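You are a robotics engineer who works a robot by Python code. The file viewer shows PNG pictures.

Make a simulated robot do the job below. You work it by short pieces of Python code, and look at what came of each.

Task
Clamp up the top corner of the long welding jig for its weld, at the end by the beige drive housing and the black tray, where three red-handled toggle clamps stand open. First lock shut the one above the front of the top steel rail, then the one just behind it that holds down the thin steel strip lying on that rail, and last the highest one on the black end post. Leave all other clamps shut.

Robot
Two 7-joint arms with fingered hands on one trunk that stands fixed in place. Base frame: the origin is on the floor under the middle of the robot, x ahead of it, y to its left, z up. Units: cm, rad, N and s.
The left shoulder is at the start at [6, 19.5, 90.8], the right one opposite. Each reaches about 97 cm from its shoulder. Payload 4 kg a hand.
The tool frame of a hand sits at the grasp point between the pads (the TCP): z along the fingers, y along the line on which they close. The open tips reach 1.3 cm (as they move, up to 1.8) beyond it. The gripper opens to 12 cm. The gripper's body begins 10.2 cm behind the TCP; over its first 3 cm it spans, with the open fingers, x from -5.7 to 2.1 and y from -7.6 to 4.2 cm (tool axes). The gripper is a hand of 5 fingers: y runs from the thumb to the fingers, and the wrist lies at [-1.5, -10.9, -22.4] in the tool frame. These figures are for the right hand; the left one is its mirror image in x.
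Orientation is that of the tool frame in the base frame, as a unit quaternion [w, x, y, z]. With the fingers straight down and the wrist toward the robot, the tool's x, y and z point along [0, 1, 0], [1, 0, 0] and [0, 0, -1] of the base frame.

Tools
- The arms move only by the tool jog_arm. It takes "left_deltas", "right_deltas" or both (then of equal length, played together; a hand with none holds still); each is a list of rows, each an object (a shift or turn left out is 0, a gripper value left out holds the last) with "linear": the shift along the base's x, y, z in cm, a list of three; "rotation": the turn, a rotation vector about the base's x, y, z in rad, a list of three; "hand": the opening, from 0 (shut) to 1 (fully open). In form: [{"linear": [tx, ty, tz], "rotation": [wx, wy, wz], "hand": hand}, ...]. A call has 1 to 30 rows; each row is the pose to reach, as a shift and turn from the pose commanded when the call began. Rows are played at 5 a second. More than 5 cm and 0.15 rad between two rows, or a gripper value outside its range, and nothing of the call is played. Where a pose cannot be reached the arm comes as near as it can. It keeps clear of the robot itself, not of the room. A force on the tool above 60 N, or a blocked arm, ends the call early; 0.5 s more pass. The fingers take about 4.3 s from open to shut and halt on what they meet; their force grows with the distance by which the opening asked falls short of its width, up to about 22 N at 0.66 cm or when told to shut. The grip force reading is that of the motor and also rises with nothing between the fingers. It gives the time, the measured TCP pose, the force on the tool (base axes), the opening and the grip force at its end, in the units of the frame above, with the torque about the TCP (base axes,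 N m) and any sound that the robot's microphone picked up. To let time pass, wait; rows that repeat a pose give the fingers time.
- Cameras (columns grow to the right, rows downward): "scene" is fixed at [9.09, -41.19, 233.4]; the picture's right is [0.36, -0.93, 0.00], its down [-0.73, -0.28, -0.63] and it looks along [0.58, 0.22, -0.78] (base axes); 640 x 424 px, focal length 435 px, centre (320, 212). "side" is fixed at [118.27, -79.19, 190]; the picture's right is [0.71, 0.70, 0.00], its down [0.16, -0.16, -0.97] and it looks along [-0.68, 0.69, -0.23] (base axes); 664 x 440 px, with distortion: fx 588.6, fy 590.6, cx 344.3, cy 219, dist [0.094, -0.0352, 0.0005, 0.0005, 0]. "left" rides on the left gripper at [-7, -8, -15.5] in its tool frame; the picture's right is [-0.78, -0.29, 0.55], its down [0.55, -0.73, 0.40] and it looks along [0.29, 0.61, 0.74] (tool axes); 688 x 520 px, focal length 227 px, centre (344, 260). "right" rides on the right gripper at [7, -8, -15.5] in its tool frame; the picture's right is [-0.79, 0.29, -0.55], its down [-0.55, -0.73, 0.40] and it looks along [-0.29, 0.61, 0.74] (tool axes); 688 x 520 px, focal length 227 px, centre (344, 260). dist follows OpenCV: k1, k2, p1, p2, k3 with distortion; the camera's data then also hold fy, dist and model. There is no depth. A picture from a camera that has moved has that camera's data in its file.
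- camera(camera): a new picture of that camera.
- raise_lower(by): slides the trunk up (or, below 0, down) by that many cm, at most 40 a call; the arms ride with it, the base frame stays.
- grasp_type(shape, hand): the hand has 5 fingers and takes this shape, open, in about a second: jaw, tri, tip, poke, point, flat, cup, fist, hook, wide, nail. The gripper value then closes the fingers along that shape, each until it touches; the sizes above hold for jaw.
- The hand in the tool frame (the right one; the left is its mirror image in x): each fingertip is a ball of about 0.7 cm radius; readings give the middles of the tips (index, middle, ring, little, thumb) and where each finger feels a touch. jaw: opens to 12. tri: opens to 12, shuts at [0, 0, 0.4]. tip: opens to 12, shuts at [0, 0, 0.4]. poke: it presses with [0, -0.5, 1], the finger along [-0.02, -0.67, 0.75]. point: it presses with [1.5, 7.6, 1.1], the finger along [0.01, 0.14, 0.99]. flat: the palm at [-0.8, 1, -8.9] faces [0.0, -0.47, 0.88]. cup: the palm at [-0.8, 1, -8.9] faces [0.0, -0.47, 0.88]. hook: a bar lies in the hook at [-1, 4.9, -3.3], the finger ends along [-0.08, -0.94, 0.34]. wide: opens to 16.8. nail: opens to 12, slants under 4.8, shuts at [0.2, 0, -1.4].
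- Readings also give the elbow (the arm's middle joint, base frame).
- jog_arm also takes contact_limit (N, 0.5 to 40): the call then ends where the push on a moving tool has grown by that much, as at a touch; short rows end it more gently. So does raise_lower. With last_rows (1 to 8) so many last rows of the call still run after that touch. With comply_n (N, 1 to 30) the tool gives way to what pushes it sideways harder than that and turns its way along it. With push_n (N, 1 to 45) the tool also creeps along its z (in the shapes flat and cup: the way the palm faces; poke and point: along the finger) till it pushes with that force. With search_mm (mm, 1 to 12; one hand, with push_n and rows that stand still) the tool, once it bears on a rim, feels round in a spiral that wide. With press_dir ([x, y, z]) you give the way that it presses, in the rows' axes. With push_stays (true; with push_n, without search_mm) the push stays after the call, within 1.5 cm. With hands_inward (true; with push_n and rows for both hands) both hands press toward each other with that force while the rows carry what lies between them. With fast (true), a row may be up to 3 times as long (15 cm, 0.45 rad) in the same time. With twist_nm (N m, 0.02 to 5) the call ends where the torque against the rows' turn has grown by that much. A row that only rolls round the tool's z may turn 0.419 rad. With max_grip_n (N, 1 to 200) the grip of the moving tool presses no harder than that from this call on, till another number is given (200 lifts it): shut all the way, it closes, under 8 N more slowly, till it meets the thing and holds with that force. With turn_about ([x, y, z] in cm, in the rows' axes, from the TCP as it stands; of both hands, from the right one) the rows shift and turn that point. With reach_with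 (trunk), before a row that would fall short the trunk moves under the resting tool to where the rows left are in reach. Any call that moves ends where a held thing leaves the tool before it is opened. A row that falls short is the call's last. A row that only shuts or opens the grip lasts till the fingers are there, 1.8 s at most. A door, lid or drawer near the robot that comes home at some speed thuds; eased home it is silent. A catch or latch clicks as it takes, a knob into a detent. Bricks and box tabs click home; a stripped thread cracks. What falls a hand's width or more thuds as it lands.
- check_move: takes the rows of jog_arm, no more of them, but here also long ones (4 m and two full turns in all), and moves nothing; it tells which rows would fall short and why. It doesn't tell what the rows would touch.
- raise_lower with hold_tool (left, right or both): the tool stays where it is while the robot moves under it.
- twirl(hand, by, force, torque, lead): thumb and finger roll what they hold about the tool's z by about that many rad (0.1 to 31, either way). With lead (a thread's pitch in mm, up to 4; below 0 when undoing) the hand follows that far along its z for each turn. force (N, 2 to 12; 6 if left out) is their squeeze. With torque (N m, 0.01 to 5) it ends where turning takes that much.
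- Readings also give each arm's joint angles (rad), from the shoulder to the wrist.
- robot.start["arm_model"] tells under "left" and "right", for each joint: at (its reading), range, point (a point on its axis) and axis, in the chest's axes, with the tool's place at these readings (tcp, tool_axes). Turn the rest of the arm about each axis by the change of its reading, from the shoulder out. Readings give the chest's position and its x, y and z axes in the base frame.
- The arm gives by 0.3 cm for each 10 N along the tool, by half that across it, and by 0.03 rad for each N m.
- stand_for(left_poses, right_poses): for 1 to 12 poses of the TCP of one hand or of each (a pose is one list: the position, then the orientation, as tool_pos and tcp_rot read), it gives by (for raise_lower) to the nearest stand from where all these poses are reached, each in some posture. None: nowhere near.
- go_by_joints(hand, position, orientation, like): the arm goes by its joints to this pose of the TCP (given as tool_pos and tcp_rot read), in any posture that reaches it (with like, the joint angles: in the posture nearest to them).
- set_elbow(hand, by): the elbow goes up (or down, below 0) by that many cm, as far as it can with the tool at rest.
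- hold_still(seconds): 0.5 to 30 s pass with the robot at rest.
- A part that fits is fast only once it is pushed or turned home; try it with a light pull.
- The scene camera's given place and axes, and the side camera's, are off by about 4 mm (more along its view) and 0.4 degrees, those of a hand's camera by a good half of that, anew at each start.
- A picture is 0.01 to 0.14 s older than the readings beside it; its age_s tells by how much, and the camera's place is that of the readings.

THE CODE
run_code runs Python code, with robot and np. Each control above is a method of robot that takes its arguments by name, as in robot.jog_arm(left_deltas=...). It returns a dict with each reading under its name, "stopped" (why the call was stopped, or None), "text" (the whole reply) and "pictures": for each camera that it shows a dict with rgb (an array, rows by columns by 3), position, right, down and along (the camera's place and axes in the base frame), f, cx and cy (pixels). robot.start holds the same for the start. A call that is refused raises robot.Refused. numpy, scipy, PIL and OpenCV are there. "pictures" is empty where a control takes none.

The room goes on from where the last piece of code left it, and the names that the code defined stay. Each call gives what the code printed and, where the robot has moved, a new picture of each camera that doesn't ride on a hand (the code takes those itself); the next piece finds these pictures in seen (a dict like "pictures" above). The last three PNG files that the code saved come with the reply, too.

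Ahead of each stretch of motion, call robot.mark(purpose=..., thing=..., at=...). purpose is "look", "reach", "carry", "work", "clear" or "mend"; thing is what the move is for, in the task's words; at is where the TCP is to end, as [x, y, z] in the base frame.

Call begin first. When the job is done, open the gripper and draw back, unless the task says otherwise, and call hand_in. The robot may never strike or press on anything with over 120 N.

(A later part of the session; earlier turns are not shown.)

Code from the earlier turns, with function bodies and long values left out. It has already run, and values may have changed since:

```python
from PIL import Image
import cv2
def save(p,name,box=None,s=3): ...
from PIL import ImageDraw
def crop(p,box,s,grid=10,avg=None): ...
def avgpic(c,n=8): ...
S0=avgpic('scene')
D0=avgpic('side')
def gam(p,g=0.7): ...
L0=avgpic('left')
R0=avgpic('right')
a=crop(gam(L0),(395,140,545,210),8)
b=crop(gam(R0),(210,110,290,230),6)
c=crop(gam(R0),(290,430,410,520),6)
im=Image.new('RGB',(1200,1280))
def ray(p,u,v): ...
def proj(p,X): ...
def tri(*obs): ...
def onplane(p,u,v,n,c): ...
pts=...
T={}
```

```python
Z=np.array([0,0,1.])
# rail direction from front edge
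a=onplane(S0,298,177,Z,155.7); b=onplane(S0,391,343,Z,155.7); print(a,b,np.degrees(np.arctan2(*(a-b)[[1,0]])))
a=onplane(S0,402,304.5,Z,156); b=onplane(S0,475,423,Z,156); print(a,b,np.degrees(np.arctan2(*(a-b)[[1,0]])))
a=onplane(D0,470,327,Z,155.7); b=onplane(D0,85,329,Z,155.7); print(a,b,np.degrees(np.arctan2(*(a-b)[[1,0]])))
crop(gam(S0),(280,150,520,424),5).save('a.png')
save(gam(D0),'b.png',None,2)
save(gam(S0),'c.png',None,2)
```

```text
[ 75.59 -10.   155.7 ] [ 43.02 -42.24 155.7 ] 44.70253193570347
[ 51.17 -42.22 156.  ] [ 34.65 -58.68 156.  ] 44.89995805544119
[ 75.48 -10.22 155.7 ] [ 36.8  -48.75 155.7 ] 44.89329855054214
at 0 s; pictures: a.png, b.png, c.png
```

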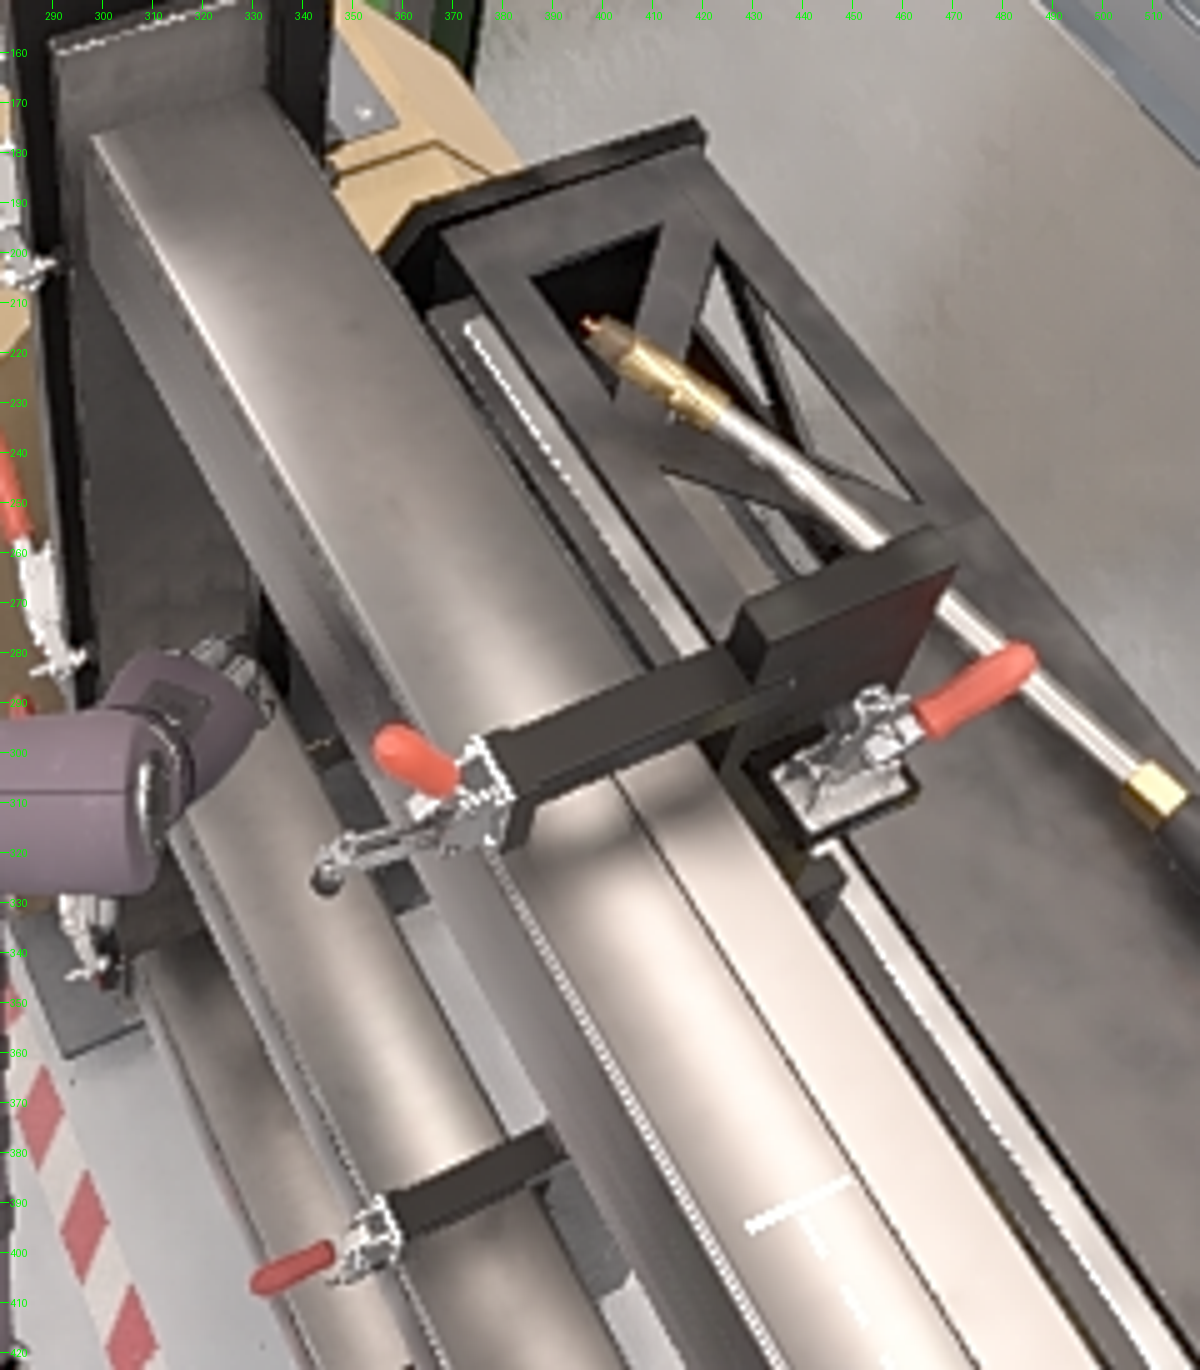

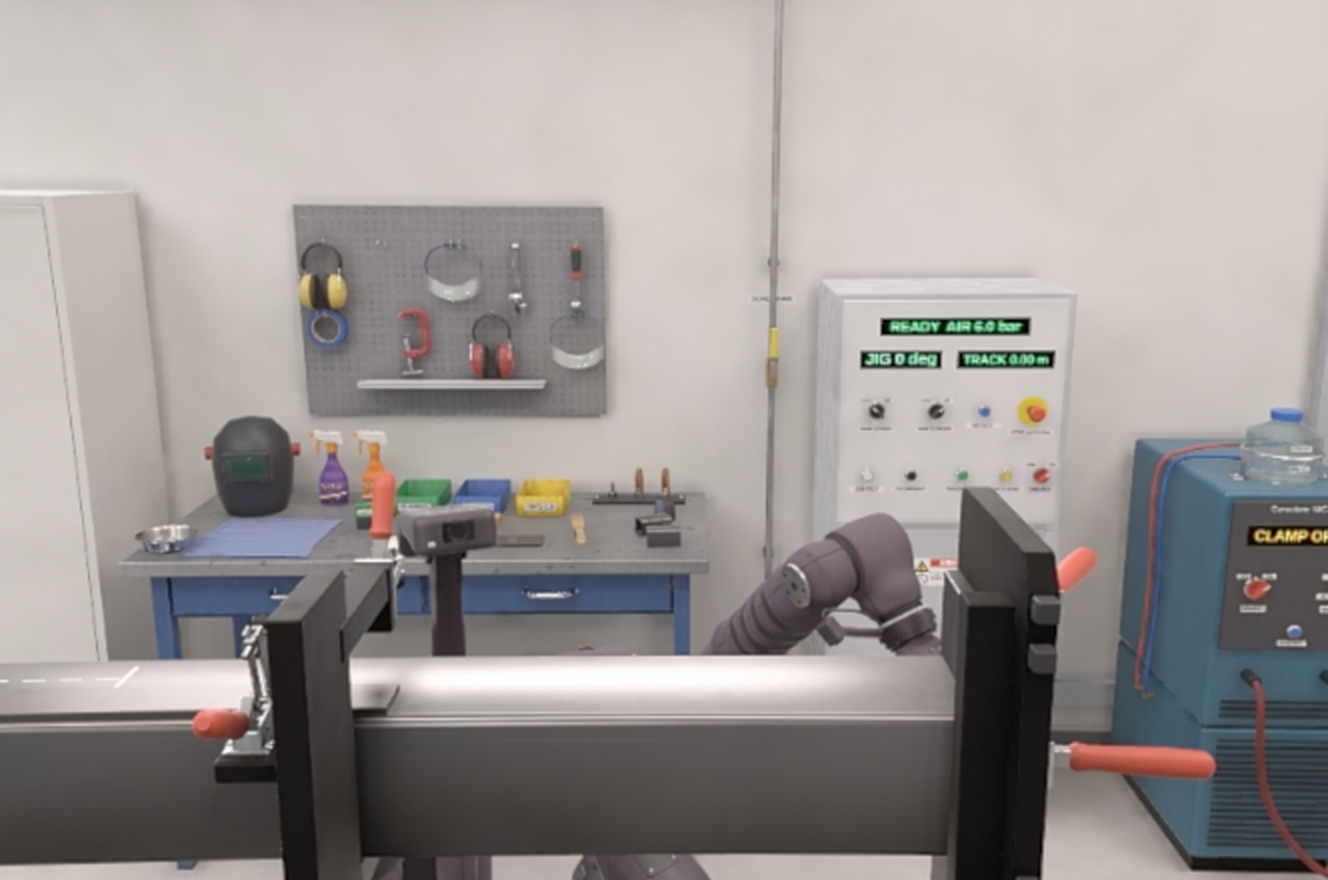

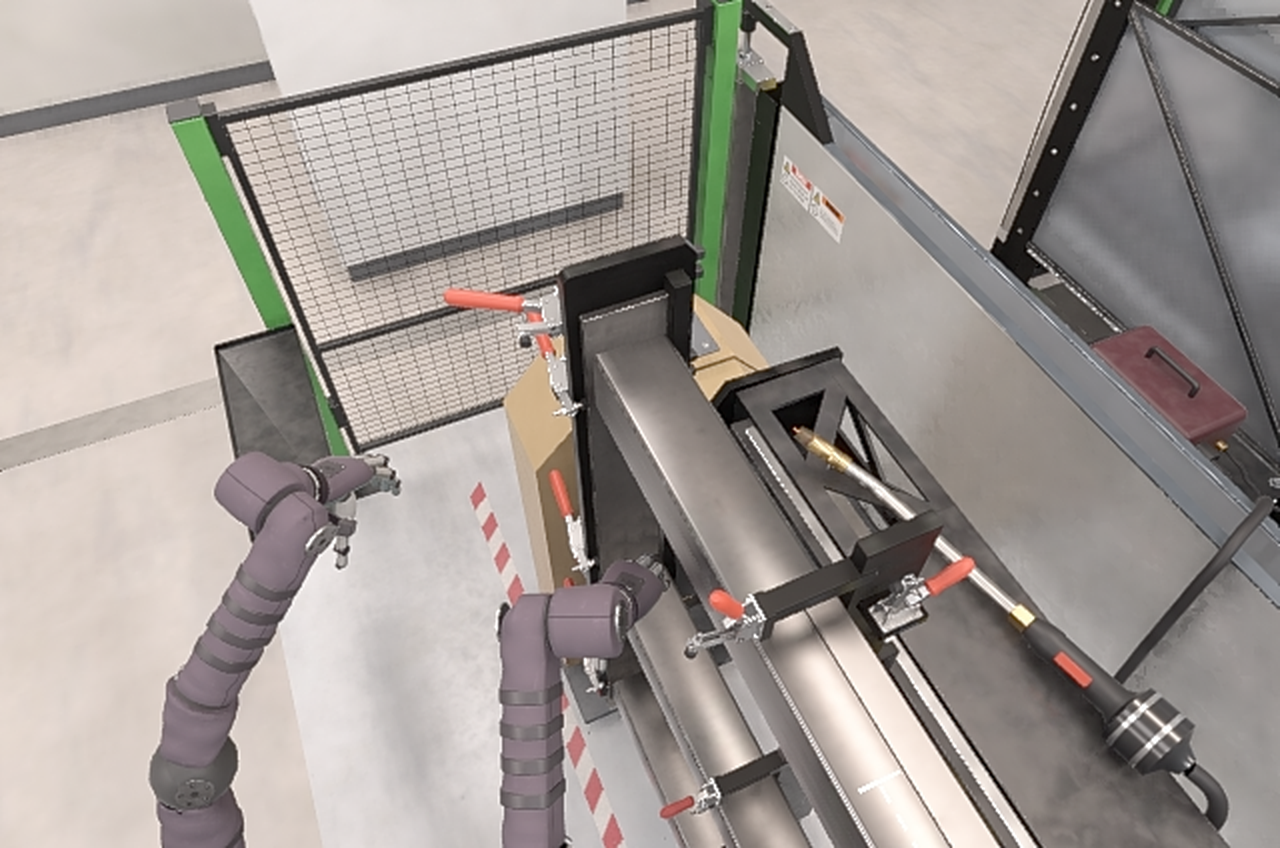

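```python
th=np.radians(44.9)
U=np.array([np.cos(th),np.sin(th),0]); F=np.array([-np.sin(th),np.cos(th),0])
J=np.stack([U,F,Z],1)
toJ=lambda X:np.asarray(X)@J
toB=lambda x:np.asarray(x)@J.T
for k in T: print(k,toJ(T[k]))
print('shut mid', toJ([88.23,5.83,105.99]),toJ([81.32,0,105.85]))
for k in ['left_tool_pos','right_tool_pos','left_elbow','right_elbow']: print(k,toJ(robot.start[k]))
print('shoulders',toJ([6,19.5,90.8]),toJ([6,-19.5,90.8]))
u1=5.95
for n,(a,b) in dict(pad=(344.5,325.5),armend=(348,318),armroot=(365,317),piv_arm=(369,319.5),base_top=(381,309),base_bot=(377.5,318),link=(363.5,311)).items():
    print('c1',n,toJ(onplane(S0,a,b,U,u1)))
print(toJ(tri((S0,381.5,309),(D0,177,279.5))[0]),toJ(tri((S0,374.5,297.5),(D0,196,279.5))[0]), toJ(tri((S0,344.5,325.5),(D0,199,290))[0]))
print('c2 base',toJ(tri((S0,460.5,306.5),(D0,111,375.5))[0]),'shelf',toJ(tri((S0,463.5,306.5),(D0,107,382))[0]),'armtop',toJ(tri((S0,454,289),(D0,126,314))[0]))
z2=toJ(tri((S0,460.5,306.5),(D0,111,375.5))[0])[2]
for q in [(442,315.5),(434,304.5)]: print(toJ(onplane(S0,*q,Z,z2)))
for n,(a,b) in dict(tip=(221.5,147),tipc=(225.5,147.2),base=(260,152),h_in=(270,153),pad=(262,170),armend=(259,163),armpiv=(276,161),body1=(271,149),body2=(278,143),body3=(280,161)).items():
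    print('c3',n,toJ(onplane(S0,a,b,Z,158.3)))
# second clamp on the post
X,e=tri((S0,274,177),(D0,536,377.5)); print(toJ(X),e)
print(toJ(onplane(D0,607,382,F,toJ(X)[1])))
# mid shut clamp details
for n,o in dict(riv1=((L0,472.5,171.5),(R0,242,176.5)),riv2=((L0,493.5,172),(R0,242.3,193)),bolt=((L0,517.5,185),(R0,232.5,214.5)),nut=((L0,522,167),(R0,256,214.5))).items():
    X,e=tri(*o); print(n,toJ(X),e)
# lower vertical clamp
X,e=tri((S0,345,400),(R0,333,505)); print('low v base',toJ(X),e)
X,e=tri((S0,355.5,389),(R0,357,477.5)); print('low v base corner',toJ(X),e)
X,e=tri((S0,359.5,397.5),(R0,364.5,500.5)); print('low v base corner',toJ(X),e)
print(toJ(onplane(S0,332,406,U,u1)))
```

```text
h1tip [  5.96 -55.41 167.36]
h1base [  5.91 -57.34 163.72]
h2tip [  2.47 -80.67 160.78]
h2base [  2.45 -76.99 158.89]
h3tip [ 60.8  -46.82 158.34]
post_back_near [  5.07 -78.25 165.49]
post_back_far [  6.95 -78.25 165.53]
post_front_far [  6.86 -70.07 165.54]
endtop_back [ 48.11 -72.57 167.53]
endtop_front [ 47.91 -58.35 167.6 ]
railfront_end [ 46.34 -60.43 155.73]
plate_front [ 46.67 -58.94 161.55]
stop_back [ 45.15 -72.25 164.09]
shut mid [ 66.61 -58.15 105.99] [ 57.6  -57.4  105.85]
left_tool_pos [ 54.67 -27.02 126.35]
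right_tool_pos [ 27.19 -54.6  123.68]
left_elbow [ 31.23   1.02 122.43]
right_elbow [ -4.68 -30.46 123.68]
shoulders [18.01  9.58 90.8 ] [ -9.51 -18.05  90.8 ]
c1 pad [  5.95 -53.17 158.99]
c1 armend [  5.95 -53.73 161.63]
c1 armroot [  5.95 -57.37 158.88]
c1 piv_arm [  5.95 -58.4  156.91]
c1 base_top [  5.95 -60.66 159.42]
c1 base_bot [  5.95 -60.34 155.87]
c1 link [  5.95 -56.8  161.82]
[  4.63 -59.67 162.62] [  7.21 -59.61 162.57] [  6.01 -53.25 158.72]
c2 base [  1.21 -75.88 156.62] shelf [  1.06 -76.63 156.23] armtop [  2.52 -73.44 163.14]
[  1.14 -71.55 156.62]
[  3.7  -71.43 156.62]
c3 tip [ 61.56 -45.94 158.3 ]
c3 tipc [ 61.08 -46.84 158.3 ]
c3 base [ 55.91 -54.19 158.3 ]
c3 h_in [ 54.56 -56.34 158.3 ]
c3 pad [ 49.81 -52.59 158.3 ]
c3 armend [ 52.35 -52.71 158.3 ]
c3 armpiv [ 51.32 -56.73 158.3 ]
c3 body1 [ 55.82 -57.06 158.3 ]
c3 body2 [ 57.17 -59.44 158.3 ]
c3 body3 [ 50.92 -57.62 158.3 ]
[ 57.24 -57.4  146.42] [0.12, 0.12]
[ 67.65 -57.4  145.76]
riv1 [ 54.1  -56.89 107.07] [0.07, 0.07]
riv2 [ 50.89 -56.27 107.02] [0.04, 0.04]
bolt [ 47.45 -54.21 105.99] [0.04, 0.04]
nut [ 47.44 -57.85 105.85] [0.07, 0.07]
low v base [  6.39 -56.28 106.54] [0.2, 0.2]
low v base corner [  7.47 -59.86 107.89] [0.05, 0.05]
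low v base corner [  4.98 -59.83 107.98] [0.05, 0.05]
[  5.95 -51.88 108.37]
at 0 s; pictures: none, as the robot has not moved
```

```python
from scipy.spatial.transform import Rotation as Rot, Slerp
from scipy.optimize import least_squares
AM=robot.start['arm_model']
def q2R(q): return Rot.from_quat([q[1],q[2],q[3],q[0]]).as_matrix()
def R2q(R):
    q=Rot.from_matrix(R).as_quat(); return [float(q[3]),float(q[0]),float(q[1]),float(q[2])]
def fk(side,q,chest,cax):
    m=AM[side]; pts=np.array(m['point']+[m['tcp']],float); ax=np.array(m['axis'],float); ax/=np.linalg.norm(ax,axis=1)[:,None]
    Rt=np.array(m['tool_axes']).T
    for i in range(7):
        Ri=Rot.from_rotvec(ax[i]*(q[i]-m['at'][i])).as_matrix()
        pts[i+1:]=(pts[i+1:]-pts[i])@Ri.T+pts[i]; ax[i+1:]=ax[i+1:]@Ri.T; Rt=Ri@Rt
    C=np.array(cax).T
    return pts@C.T+np.array(chest),ax@C.T,C@Rt
st=robot.start
def overlay(p,box,s,lines,pts=(),g=0.7):
    im=crop(gam(p,g),box,s); d=ImageDraw.Draw(im)
    f=lambda X:[tuple(x) for x in (np.atleast_2d(proj(p,np.array(X)))-np.array(box[:2])+0.5)*s]
    for L in lines: d.line(f(L),fill=(0,255,255),width=1)
    for X in pts:
        x,y=f(X)[0]; d.ellipse([x-3,y-3,x+3,y+3],outline=(255,255,0))
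    return im
Ls=[];Ps=[]
for s_ in ['left','right']:
    pts,ax,R=fk(s_,st[s_+'_joint angles'],st['chest position'],st['chest axes']); print(pts)
    Ls.append(pts); Ls.append([pts[5]-ax[5]*5,pts[5]+ax[5]*5]); Ps+=list(pts)
    R=q2R(st[s_+'_tcp_rot']); Ps+=list(np.array(st[s_+'_fingertips'])@R.T+st[s_+'_tool_pos'])
    Ps.append(R@np.array([0.8 if s_=='left' else -0.8,1,-8.9])+st[s_+'_tool_pos'])
overlay(S0,(60,210,360,424),4.5,Ls,Ps).save('a.png')
overlay(D0,(330,240,490,345),7,Ls,Ps).save('b.png')
overlay(S0,(140,215,215,295),12,Ls,Ps).save('c.png')
X,e=tri((S0,397.5,214),(R0,504,159)); print('torch tip',toJ(X),e)
```

```text
[[  6.03  13.9   75.1 ]
 [  6.03  19.6   90.71]
 [  9.86  21.36 100.4 ]
 [ 21.42  22.78 122.47]
 [ 28.18  21.95 132.25]
 [ 46.73  21.08 148.86]
 [ 50.95  21.08 143.27]
 [ 57.6   19.59 126.49]]
[[  6.03 -13.63  75.1 ]
 [  6.03 -19.33  90.71]
 [  8.76 -21.64 100.66]
 [ 18.15 -24.79 123.56]
 [ 26.   -22.98 132.36]
 [ 46.7  -20.91 146.06]
 [ 50.92 -20.92 140.47]
 [ 57.6  -19.43 123.71]]
torch tip [ 40.94 -88.97 132.8 ] [0.09, 0.09]
at 0 s; pictures: a.png, b.png, c.png
```

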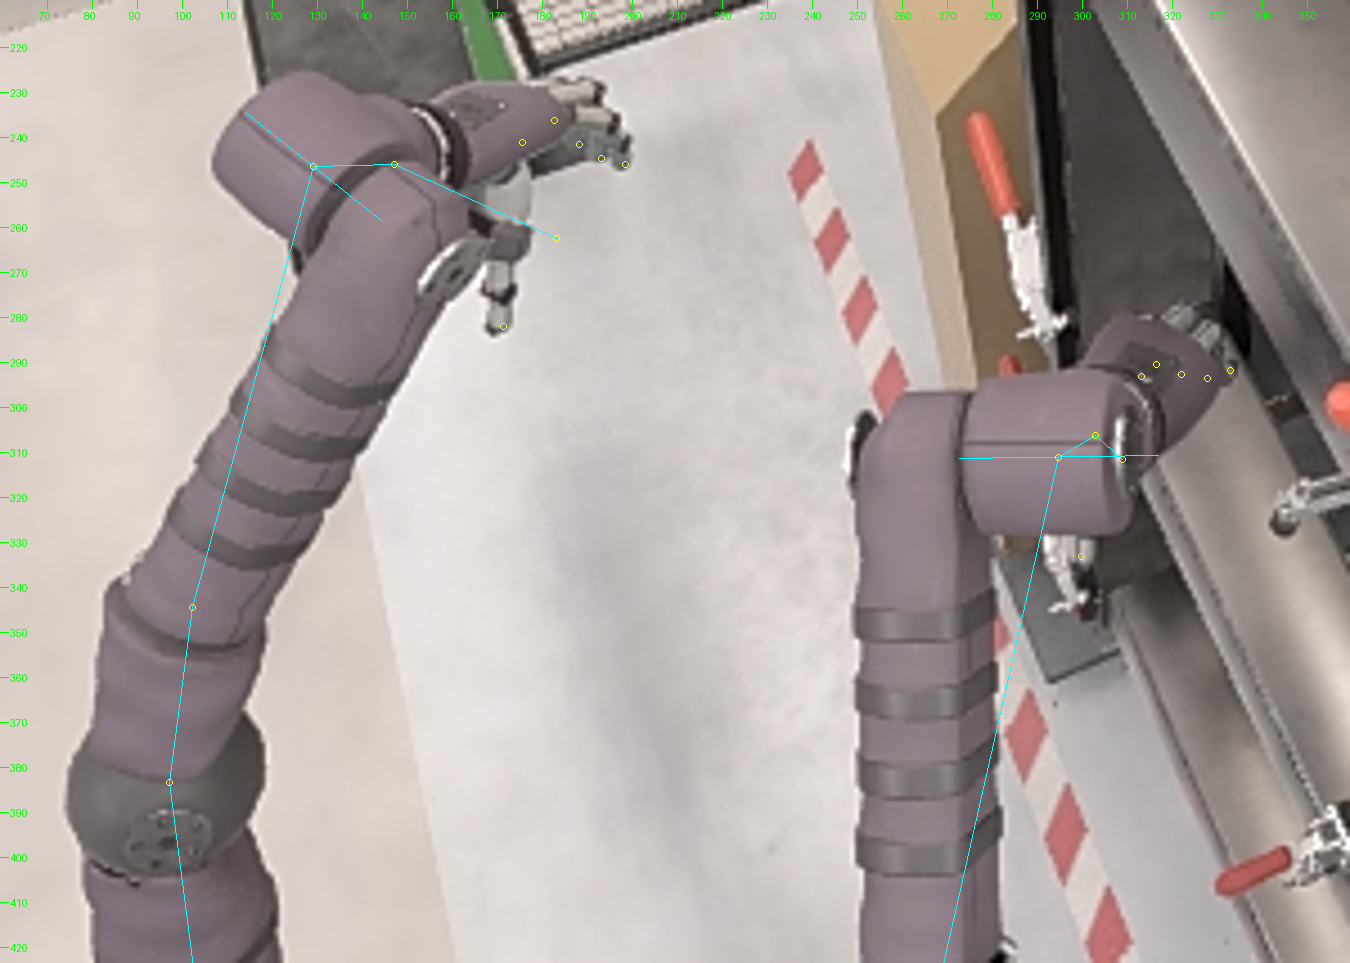

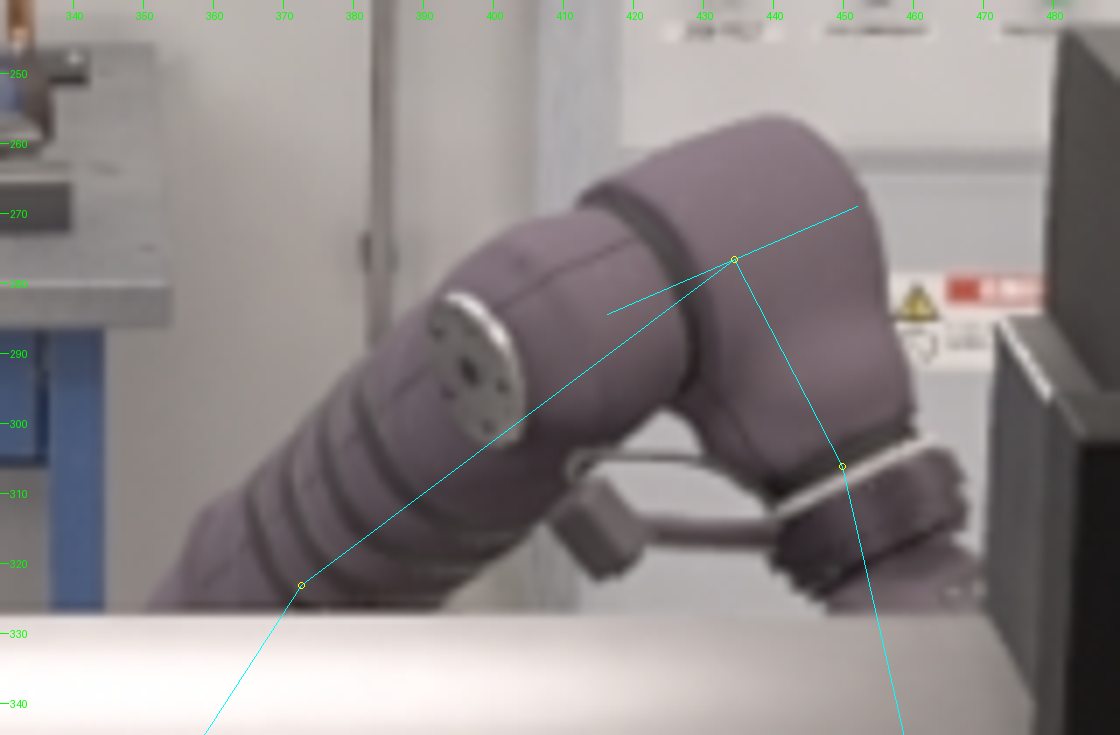

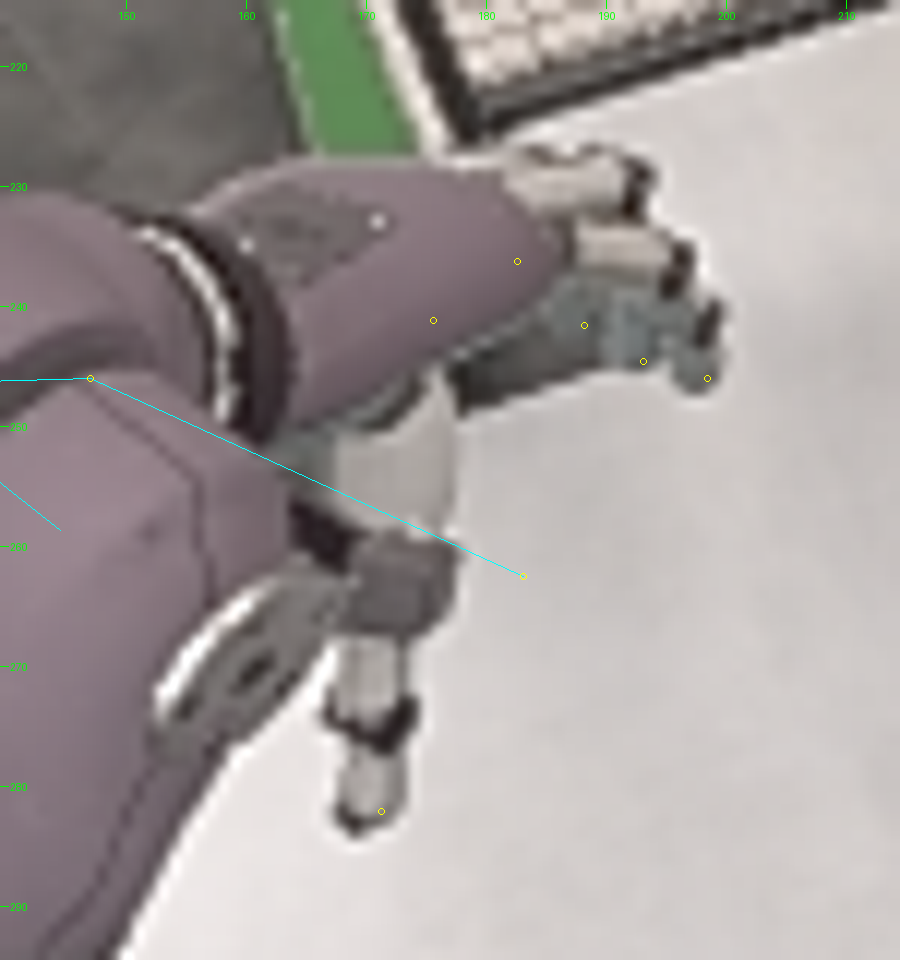

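```python
# finger joints from the left hand camera (jaw open)
Rl=q2R(st['left_tcp_rot']); pl=np.array(st['left_tool_pos'])
tips=np.array(st['left_fingertips'])@Rl.T+pl
overlay(L0,(220,190,410,430),5,[],list(tips)).save('a.png')
for n,(a,b,x) in dict(mcp=(275,218,-1.2),pip=(311,227,-0.9),dip=(329,241,-0.7),tip=(338,249,-0.62)).items():
    X=onplane(L0,a,b,Rl[:,0],Rl[:,0]@pl+x); print(n,Rl.T@(X-pl))
BOX={ # jig frame u,f,z
'rail':((-150,46.4),(-70.3,-60),(145.5,156.2)),
'post':((5.0,7.0),(-78.3,-70),(100,165.6)),
'bracket':((4.6,7.3),(-72,-59.6),(158,162.7)),
'shelf':((1,5),(-76.7,-71),(155,156.7)),
'endpost':((46.3,50.3),(-73.5,-58),(40,167.7)),
'midrail':((-150,46.4),(-70.3,-60),(91,101.5)),
'midclamp':((4.6,7.5),(-72,-50.5),(97,108)),
'p2clamp':((47,67.8),(-60,-54),(144.8,147.8)),
'p3clamp':((47,67.8),(-60,-54),(104.3,107.5)),
'c3body':((49,57),(-60,-55.5),(157,159.7)),
'c1body':((5,7),(-59.7,-55.8),(157.5,162.2)),
}
OPEN={'c1arm':((5.2,6.8),(-58,-52.4),(158,162.8)),'c2arm':((1.7,3.3),(-76,-71),(156.5,163.8))}
def boxd(P,b):
    lo=np.array([x[0] for x in b]); hi=np.array([x[1] for x in b])
    q=np.maximum(lo-P,P-hi); return np.linalg.norm(np.maximum(q,0),axis=-1)+np.minimum(q.max(-1),0)
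def seg(a,b,r,n=6): return [(*(np.array(a)+(np.array(b)-np.array(a))*t),r) for t in np.linspace(0,1,n)]
def arm_sph(side,pts,ax):
    s=1 if side=='right' else -1; w=pts[5]; o=s*ax[5]
    mid=pts[4]+(w-pts[4])*0.45+o*4.5
    return np.array(seg(pts[1],pts[3],5.5)+seg(pts[3],pts[4],5)+seg(pts[4],mid,4.5)+seg(mid,w+o*6.5,4.2)+seg(w-o*1.5,w+o*7,4.5)+seg(w,w+(pts[6]-w)*8.5/7,4))
def hand_sph(shape,side='right',thumb=None):
    S=[(7,-8,-15.5,2.2),(7.5,-9,-16.8,2.2)]+seg((1,-5.5,-15),(7,-8,-15.5),1,4)
    for x in (-4.2,-2.5,-0.8,0.9): S+=seg((x*0.7-0.4,-3,-12.8),(x,3.5,-8.9),1.5,5)
    for x,dy in ((1.2,0),(-0.8,0.4),(-2.8,0),(-4.8,-0.9)):
        m=np.array([x,4+dy*0.88,-8+dy*0.47])
        if shape=='flat': S+=seg(m,(x,12.5+dy*1.5,-2.4+dy),0.85,7)
        if shape=='jaw': S+=seg(m,(x,7.3,-4),0.9,4)+seg((x,7.3,-4),(x*0.85-0.3,6.7,0.5+min(dy,0)*2.4),0.8,5)
    if shape=='jaw': S+=seg((0.5,-2,-10),(0,-5,-6),1.7,3)+seg((0,-5,-6),(0,-6.7,0.1),1,5)
    else: S+=seg((0.5,-2,-10.5),(3,0,-8),1.7,3)+seg((3,0,-8),thumb if thumb is not None else (4.7,4,-4),1,5)
    S=np.array(S,float)
    if side=='left': S[:,0]*=-1
    return S
def ik(side,p,R,q0,chest,cax):
    q=np.array(q0,float); rng=np.array(AM[side]['range'])
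    for it in range(60):
        pts,ax,Rt=fk(side,q,chest,cax)
        e=np.r_[(p-pts[7]),30*Rot.from_matrix(R@Rt.T).as_rotvec()]
        if np.linalg.norm(e)<0.02: break
        Jm=np.array([np.r_[np.cross(ax[i],pts[7]-pts[i]),30*ax[i]] for i in range(7)]).T
        dq=Jm.T@np.linalg.solve(Jm@Jm.T+1.0*np.eye(6),e)
        q=np.clip(q+dq*min(1,0.2/np.abs(dq).max()),rng[:,0],rng[:,1])
    return q,np.linalg.norm(e),pts,ax
def clear(S,boxes):
    P=toJ(S[:,:3]); d={k:(boxd(P,b)-S[:,3]).min() for k,b in boxes.items()}; k=min(d,key=d.get); return k,round(float(d[k]),1)
def sim(side,poses,q0,chest,H,boxes,every=1,cax=None):
    q=q0; cax=cax or st['chest axes']
    for i,(p,R) in enumerate(poses):
        q,e,pts,ax=ik(side,p,R,q,chest,cax)
        Hs=np.c_[H[:,:3]@R.T+p,H[:,3]]
        if i%every==0 or i==len(poses)-1:
            print(i,'tcp',toJ(p),'wr',toJ(pts[5]).round(0),'el',toJ(pts[3]).round(0),'q',q,'e%.1f'%e,clear(arm_sph(side,pts,ax),boxes),clear(Hs,boxes))
    return q
A_T=np.array([0,0.882,0.471]); N_T=np.array([0,-0.471,0.882]); PT=np.stack([np.array([1.,0,0]),A_T,N_T],1)
rv=lambda v,deg:Rot.from_rotvec(np.asarray(v)*np.radians(deg)).as_matrix()
def ori(yaw,pitch,roll):
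    # palm down, fingers to the back; roll about the fingers (right thumb up +), yaw toward +U, then pitch (down +) about U
    M=np.stack([U,-F,-Z],1)
    R=rv(U,pitch)@rv(Z,yaw)@rv(-F,roll)@M@PT.T
    return Rot.from_matrix(R).as_matrix()
print(toJ(ori(0,10,0)@A_T),toJ(ori(0,0,30)@N_T),toJ(ori(30,0,0)@A_T))
from scipy.interpolate import CubicSpline,PchipInterpolator
from scipy.spatial.transform import RotationSpline
def path(keys,step=3.5,rstep=0.11,nmin=3):
    P=np.array([k[0] for k in keys]); Rs=Rot.from_matrix(np.array([k[1] for k in keys]))
    d=[max(np.linalg.norm(P[i+1]-P[i])/step,(Rs[i+1]*Rs[i].inv()).magnitude()/rstep,1e-3) for i in range(len(P)-1)]
    t=np.r_[0,np.cumsum(d)]; cs=PchipInterpolator(t,P); rs=RotationSpline(t,Rs) if len(P)>2 else Slerp(t,Rs)
    n=max(nmin,int(np.ceil(t[-1]))+2); w=np.ones(n); w[0]=w[-1]=0.35
    if n>4: w[1]=w[-2]=0.75
    tt=np.clip(np.cumsum(w)/w.sum()*t[-1],0,t[-1])
    return [(cs(x),rs(x).as_matrix()) for x in tt]
def rows(poses,cur):
    return [{'linear':[float(x) for x in p-cur[0]],'rotation':[float(x) for x in Rot.from_matrix(R@cur[1].T).as_rotvec()]} for p,R in poses]
CUR={s:(np.array(st[s+'_tool_pos'],float),q2R(st[s+'_tcp_rot'])) for s in ('left','right')}
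PALM=np.array([-0.8,1,-8.9])
def c1pose(ang,gap=0,yaw=45):
    a=np.radians(ang); tip=toB([5.95,-58.8+7.2*np.sin(a),161.05+7.2*np.cos(a)])
    R=ori(yaw,np.interp(ang,[28,90],[12,-17]),0); n=R@N_T
    return tip-n*(0.8+gap)-R@PALM,R
chest0=np.array(st['chest position']); chest1=chest0+[0,0,26]
Rm=ori(55,5,0)
pre=c1pose(28,2.5); print('pre',toJ(pre[0]))
k1=(toB([22,-42,139]),Rm)
p1=path([CUR['right'],(toB([26,-47,128]),Slerp([0,1],Rot.from_matrix([CUR['right'][1],Rm]))(0.4).as_matrix()),k1])
q=sim('right',p1,st['right_joint angles'],chest0,hand_sph('jaw'),{**BOX,**OPEN})
for dz in (5,10,15,20,26): sim('right',[(k1[0]+[0,0,dz],Rm)],q,chest0+[0,0,dz],hand_sph('flat'),{**BOX,**OPEN})
p2=path([(k1[0]+[0,0,26],Rm),(pre[0]+toB([3,1,1.5]),pre[1]),pre])
q=sim('right',p2,q,chest1,hand_sph('flat'),{**BOX,**OPEN})
q=sim('right',[c1pose(a) for a in range(28,100,10)],q,chest1,hand_sph('flat'),BOX)
print(robot.check_move(right_deltas=rows(p1,CUR['right']))['text'])
```

```text
mcp [-1.2   3.4  -8.74]
pip [-0.9   6.42 -4.17]
dip [-0.7   6.87 -1.21]
tip [-0.62  6.84  0.39]
[-0.   -0.98 -0.17] [ 0.5   0.   -0.87] [ 0.5  -0.87 -0.  ]
pre [  8.86 -56.11 162.13]
0 tcp [ 27.13 -53.5  124.05] wr [ 18. -47. 146.] el [ -6. -30. 124.] q [-0.44  0.26  0.16  0.96 -0.64  1.48  0.37] e0.0 ('rail', 7.3) ('rail', 9.3)
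1 tcp [ 27.   -51.23 125.  ] wr [ 17. -44. 147.] el [ -8. -29. 124.] q [-0.47  0.19  0.17  1.06 -0.65  1.44  0.42] e0.0 ('rail', 9.3) ('rail', 10.0)
2 tcp [ 26.65 -48.61 126.52] wr [ 15. -41. 147.] el [-10. -28. 125.] q [-0.51  0.12  0.19  1.14 -0.67  1.4   0.47] e0.0 ('rail', 11.7) ('rail', 10.3)
3 tcp [ 25.84 -46.78 128.29] wr [ 13. -39. 148.] el [-12. -27. 125.] q [-0.54  0.06  0.21  1.19 -0.69  1.37  0.49] e0.0 ('c1arm', 12.0) ('rail', 10.2)
4 tcp [ 24.83 -45.38 130.37] wr [ 11. -37. 149.] el [-14. -27. 125.] q [-0.56  0.01  0.23  1.21 -0.7   1.35  0.5 ] e0.0 ('c1arm', 12.1) ('rail', 10.3)
5 tcp [ 23.86 -44.11 132.82] wr [  9. -36. 151.] el [-15. -26. 125.] q [-0.58 -0.03  0.25  1.2  -0.72  1.34  0.5 ] e0.0 ('c1arm', 12.5) ('rail', 9.9)
6 tcp [ 22.93 -43.   135.6 ] wr [  7. -34. 152.] el [-16. -26. 125.] q [-0.61 -0.04  0.27  1.17 -0.74  1.35  0.49] e0.0 ('c1arm', 13.2) ('rail', 9.5)
7 tcp [ 22.29 -42.29 137.88] wr [  5. -33. 154.] el [-16. -26. 125.] q [-0.62 -0.04  0.29  1.11 -0.76  1.36  0.48] e0.0 ('c1arm', 13.6) ('rail', 9.7)
8 tcp [ 22. -42. 139.] wr [  5. -33. 154.] el [-15. -26. 125.] q [-0.63 -0.03  0.3   1.08 -0.77  1.37  0.47] e0.0 ('c1arm', 13.5) ('rail', 10.0)
0 tcp [ 22. -42. 144.] wr [  5. -33. 159.] el [-15. -26. 130.] q [-0.63 -0.03  0.3   1.08 -0.77  1.37  0.47] e0.0 ('c1arm', 12.1) ('rail', 7.8)
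0 tcp [ 22. -42. 149.] wr [  5. -33. 164.] el [-15. -26. 135.] q [-0.63 -0.03  0.3   1.08 -0.77  1.37  0.47] e0.0 ('c1arm', 11.9) ('rail', 7.8)
0 tcp [ 22. -42. 154.] wr [  5. -33. 169.] el [-15. -26. 140.] q [-0.63 -0.03  0.3   1.08 -0.77  1.37  0.47] e0.0 ('c1arm', 12.1) ('rail', 9.2)
0 tcp [ 22. -42. 159.] wr [  5. -33. 174.] el [-15. -26. 145.] q [-0.63 -0.03  0.3   1.08 -0.77  1.37  0.47] e0.0 ('c1arm', 13.6) ('rail', 12.5)
0 tcp [ 22. -42. 165.] wr [  5. -33. 180.] el [-15. -26. 151.] q [-0.63 -0.03  0.3   1.08 -0.77  1.37  0.47] e0.0 ('c1arm', 17.0) ('c1arm', 16.0)
0 tcp [ 21.38 -43.19 164.99] wr [  4. -34. 181.] el [-15. -26. 151.] q [-0.62 -0.03  0.29  1.06 -0.76  1.37  0.45] e0.0 ('c1arm', 16.1) ('c1arm', 15.1)
1 tcp [ 19.98 -45.54 164.93] wr [  3. -36. 181.] el [-15. -26. 151.] q [-0.59 -0.02  0.26  1.01 -0.73  1.39  0.41] e0.0 ('c1arm', 14.4) ('c1arm', 13.3)
2 tcp [ 18.02 -48.33 164.76] wr [  2. -39. 181.] el [-15. -27. 151.] q [-0.56 -0.01  0.22  0.94 -0.7   1.42  0.37] e0.0 ('c1arm', 12.7) ('c1arm', 11.5)
3 tcp [ 15.98 -50.79 164.49] wr [  0. -41. 181.] el [-14. -27. 151.] q [-0.52 -0.    0.18  0.88 -0.66  1.45  0.33] e0.0 ('c1arm', 11.4) ('c1arm', 10.2)
4 tcp [ 13.93 -53.01 164.11] wr [ -2. -43. 181.] el [-14. -27. 151.] q [-0.49  0.01  0.14  0.82 -0.62  1.47  0.29] e0.0 ('c1arm', 10.4) ('c1arm', 9.2)
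5 tcp [ 11.9  -55.07 163.64] wr [ -3. -45. 181.] el [-14. -28. 150.] q [-0.44  0.01  0.1   0.78 -0.57  1.48  0.23] e0.0 ('c1arm', 9.8) ('bracket', 8.0)
6 tcp [  9.91 -55.91 162.71] wr [ -5. -46. 180.] el [-16. -27. 150.] q [-0.41 -0.04  0.07  0.84 -0.51  1.46  0.19] e0.0 ('c1arm', 9.4) ('post', 6.2)
7 tcp [  8.86 -56.11 162.13] wr [ -6. -46. 179.] el [-17. -27. 150.] q [-0.4  -0.08  0.05  0.88 -0.49  1.44  0.18] e0.0 ('c1arm', 9.3) ('post', 5.1)
0 tcp [  8.86 -55.59 159.68] wr [ -6. -46. 177.] el [-20. -25. 150.] q [-0.38 -0.17  0.04  1.09 -0.48  1.34  0.22] e0.0 ('c1body', 8.8) ('bracket', 3.3)
1 tcp [  8.86 -55.17 159.04] wr [ -6. -44. 175.] el [-22. -24. 149.] q [-0.37 -0.25  0.07  1.24 -0.54  1.23  0.23] e0.0 ('c1body', 8.6) ('bracket', 3.3)
2 tcp [  8.86 -54.88 158.27] wr [ -6. -42. 173.] el [-24. -23. 148.] q [-0.36 -0.32  0.09  1.38 -0.59  1.12  0.24] e0.0 ('c1body', 8.5) ('bracket', 3.1)
3 tcp [  8.86 -54.73 157.41] wr [ -6. -41. 172.] el [-26. -22. 148.] q [-0.34 -0.38  0.11  1.51 -0.64  1.02  0.25] e0.0 ('c1body', 8.5) ('bracket', 2.7)
4 tcp [  8.86 -54.77 156.48] wr [ -6. -40. 169.] el [-28. -20. 147.] q [-0.31 -0.44  0.12  1.63 -0.69  0.91  0.27] e0.0 ('c1body', 8.4) ('bracket', 2.2)
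5 tcp [  8.86 -54.98 155.52] wr [ -6. -39. 167.] el [-29. -19. 146.] q [-0.29 -0.49  0.12  1.74 -0.75  0.8   0.28] e0.0 ('c1body', 8.4) ('c1body', 1.6)
6 tcp [  8.86 -55.39 154.56] wr [ -6. -39. 165.] el [-30. -18. 146.] q [-0.25 -0.54  0.12  1.85 -0.81  0.68  0.3 ] e0.0 ('c1body', 8.4) ('c1body', 0.8)
7 tcp [  8.86 -55.57 153.37] wr [ -6. -39. 164.] el [-30. -17. 146.] q [-0.23 -0.56  0.12  1.9  -0.83  0.63  0.31] e0.0 ('c1body', 8.4) ('c1body', -0.2)
every row is in reach
right fingertips at the last pose, as now bent (base frame): [[51.2, -12.7, 141.5], [51.5, -14.4, 141.3], [51.6, -16.1, 141.7], [51.2, -17.8, 143.3], [39.1, -15.0, 136.0]]
at 0 s; pictures: scene, side, a.png
```

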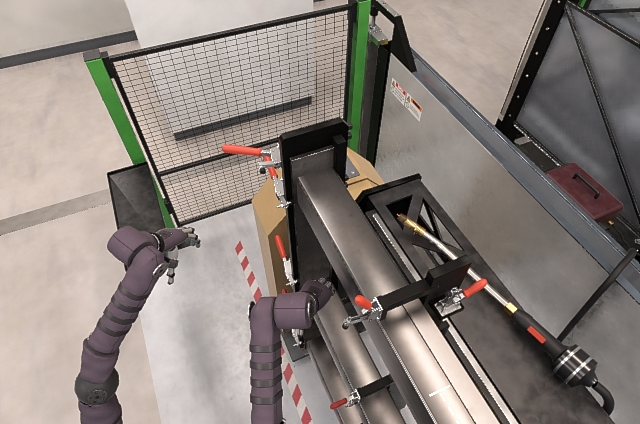

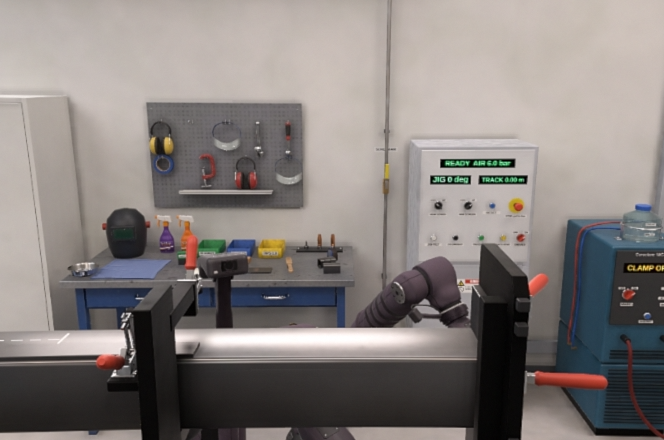

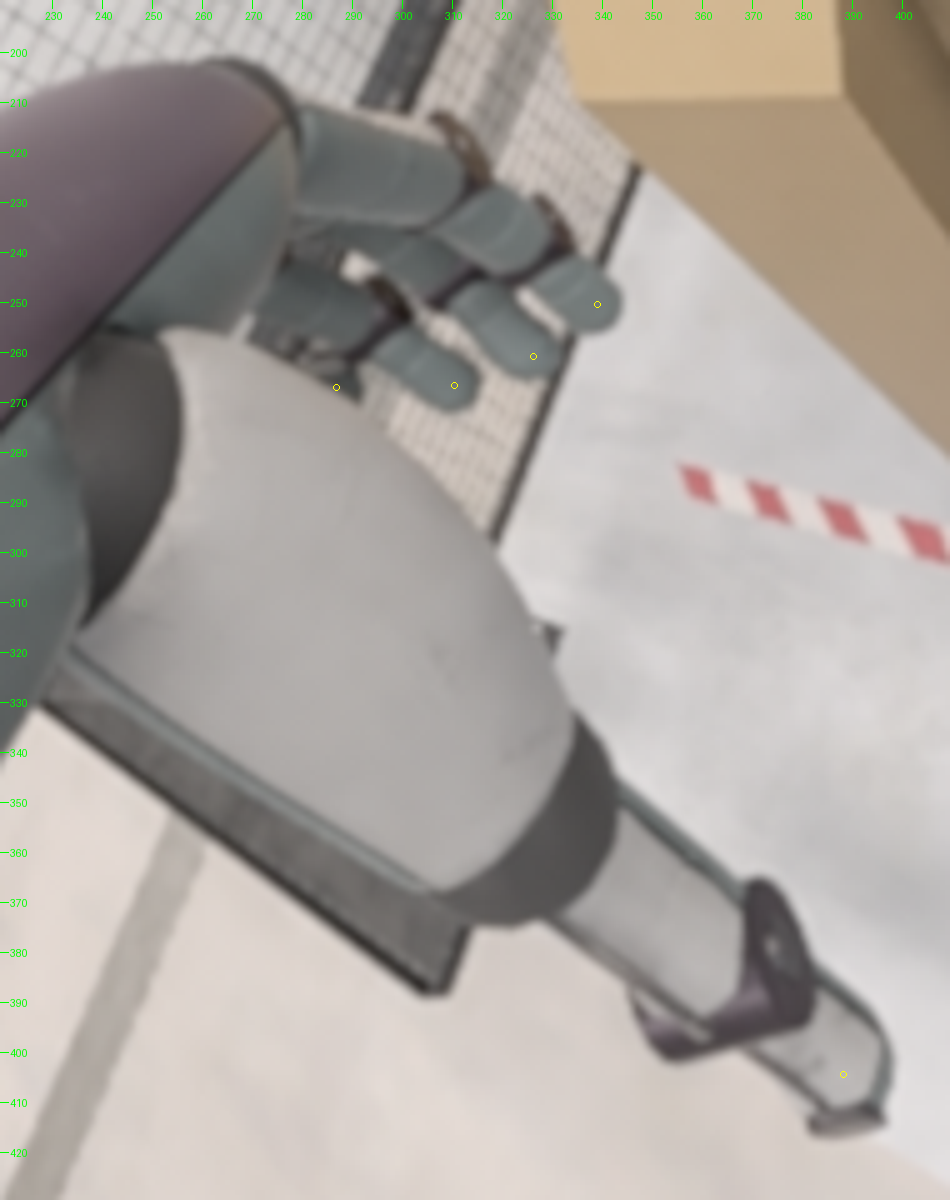

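```python
LOG=[]
def show(r,side):
    print('t',r['clock'],'stopped',r['stopped'],'| tcpJ',toJ(r[side+'_tool_pos']),'FJ',toJ(r[side+'_ft_force']),'TJ',toJ(r[side+'_torque']),'elbowJ',toJ(r[side+'_elbow']))
    for l in r['text'].split('\n'):
        if any(w in l.lower() for w in ('sound','touch','click','heard')): print('  ',l)
def go(side,poses,hand=None,**kw):
    global LAST
    rw=rows(poses,CUR[side])
    if hand is not None:
        for x,h in zip(rw,np.broadcast_to(hand,len(rw))): x['hand']=float(h)
    r=robot.jog_arm(**{side+'_deltas':rw},**kw); LAST=r; LOG.append(r)
    CUR[side]=poses[-1] if r['stopped'] is None else (np.array(r[side+'_tool_pos'],float),q2R(r[side+'_tcp_rot']))
    show(r,side); return r
L=lambda p:[round(float(x),1) for x in p]
k1=(toB([20,-45,138.5]),Rm)
p1=path([CUR['right'],(toB([25,-48.5,128.5]),Slerp([0,1],Rot.from_matrix([CUR['right'][1],Rm]))(0.4).as_matrix()),k1])
q=sim('right',p1,st['right_joint angles'],chest0,hand_sph('jaw'),{**BOX,**OPEN},every=3)
for dz in (5,10,15,20,26): sim('right',[(k1[0]+[0,0,dz],Rm)],q,chest0+[0,0,dz],hand_sph('jaw'),{**BOX,**OPEN})
robot.mark(purpose='reach',thing='toggle clamp above the front of the top steel rail',at=L(pre[0]))
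r=go('right',p1)
if r['stopped'] is None:
    print(r['trunk travel left (down, up)'])
    r=robot.raise_lower(by=min(26,r['trunk travel left (down, up)'][1])); show(r,'right')
    if r['stopped'] is None:
        r=robot.grasp_type(shape='flat',hand='right')
print(r['text']); LAST=r
R1=avgpic('right',4); save(gam(R1),'a.png',None,2)
```

```text
0 tcp [ 26.96 -53.56 124.25] wr [ 18. -47. 146.] el [ -6. -30. 124.] q [-0.44  0.26  0.17  0.95 -0.64  1.49  0.36] e0.0 ('rail', 7.2) ('rail', 9.1)
3 tcp [ 24.23 -47.74 129.81] wr [ 11. -40. 149.] el [-13. -27. 125.] q [-0.52  0.03  0.21  1.16 -0.67  1.37  0.44] e0.0 ('c1arm', 10.1) ('rail', 8.6)
6 tcp [ 20.51 -45.12 137.39] wr [  4. -36. 153.] el [-16. -26. 124.] q [-0.57 -0.06  0.25  1.1  -0.7   1.33  0.4 ] e0.0 ('c1arm', 11.1) ('rail', 7.0)
7 tcp [ 20.  -45.  138.5] wr [  3. -36. 154.] el [-17. -26. 124.] q [-0.58 -0.07  0.26  1.08 -0.7   1.34  0.38] e0.0 ('c1arm', 10.8) ('rail', 7.0)
0 tcp [ 20.  -45.  143.5] wr [  3. -36. 159.] el [-17. -26. 129.] q [-0.58 -0.07  0.26  1.08 -0.7   1.34  0.38] e0.0 ('c1arm', 8.9) ('rail', 7.0)
0 tcp [ 20.  -45.  148.5] wr [  3. -36. 164.] el [-17. -26. 134.] q [-0.58 -0.07  0.26  1.08 -0.7   1.34  0.38] e0.0 ('c1arm', 8.5) ('rail', 7.0)
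0 tcp [ 20.  -45.  153.5] wr [  3. -36. 169.] el [-17. -26. 139.] q [-0.58 -0.07  0.26  1.08 -0.7   1.34  0.38] e0.0 ('c1arm', 8.7) ('rail', 7.4)
0 tcp [ 20.  -45.  158.5] wr [  3. -36. 174.] el [-17. -26. 144.] q [-0.58 -0.07  0.26  1.08 -0.7   1.34  0.38] e0.0 ('c1arm', 10.4) ('rail', 9.3)
0 tcp [ 20.  -45.  164.5] wr [  3. -36. 180.] el [-17. -26. 150.] q [-0.58 -0.07  0.26  1.08 -0.7   1.34  0.38] e0.0 ('c1arm', 14.2) ('c1arm', 12.6)
t 2.9 stopped None | tcpJ [ 19.8  -44.99 138.4 ] FJ [ 0.28  0.28 -0.3 ] TJ [ 0.01 -0.01  0.01] elbowJ [-16.9  -25.87 124.65]
[-33.0, 26.0]
t 6.6 stopped None | tcpJ [ 20.07 -45.2  164.37] FJ [ 0.28 -0.42  0.5 ] TJ [0. 0. 0.] elbowJ [-16.97 -25.86 150.67]
clock: 7.5
left_tool_pos: [57.77, 19.46, 152.59]
left_tcp_rot: [-0.001, 0.708, 0.707, -0.001]
left_ft_force: [0.8, -0.4, 0.4]
left_torque: [0.02, 0.04, 0.0]
left_opening: 11.98
left_finger_force: 0.1
left_shape: jaw
left_fingertips: [[-0.62, 6.73, 0.52], [1.13, 6.61, 0.54], [2.79, 6.77, 0.03], [4.29, 6.88, -1.8], [-0.05, -6.77, 0.24]]
left_joint angles: [-0.414, 0.408, 0.283, 0.646, -0.737, 1.658, 0.298]
left_elbow: [21.36, 22.48, 148.27]
right_tool_pos: [45.89, -17.8, 164.5]
right_tcp_rot: [0.113, 0.634, 0.741, 0.19]
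right_ft_force: [0.1, 0.1, -0.2]
right_torque: [0.01, 0.0, 0.01]
right_opening: 11.42
right_finger_force: 0.1
right_shape: flat
right_fingertips: [[1.11, 11.25, -2.07], [-1.09, 12.64, -1.63], [-3.24, 11.37, -2.09], [-5.48, 9.07, -3.46], [5.5, 7.12, -5.08]]
right_joint angles: [-0.578, -0.072, 0.262, 1.084, -0.698, 1.337, 0.389]
right_elbow: [6.23, -30.3, 150.67]
trunk travel left (down, up): [-59.0, 0.0]
chest position: [0.12, 0.02, 116.72]
chest axes: [[1.0, 0.0, -0.0012], [0.0, 1.0, 0.0002], [0.0012, -0.0002, 1.0]]
at 8 s; pictures: scene, side, a.png
```

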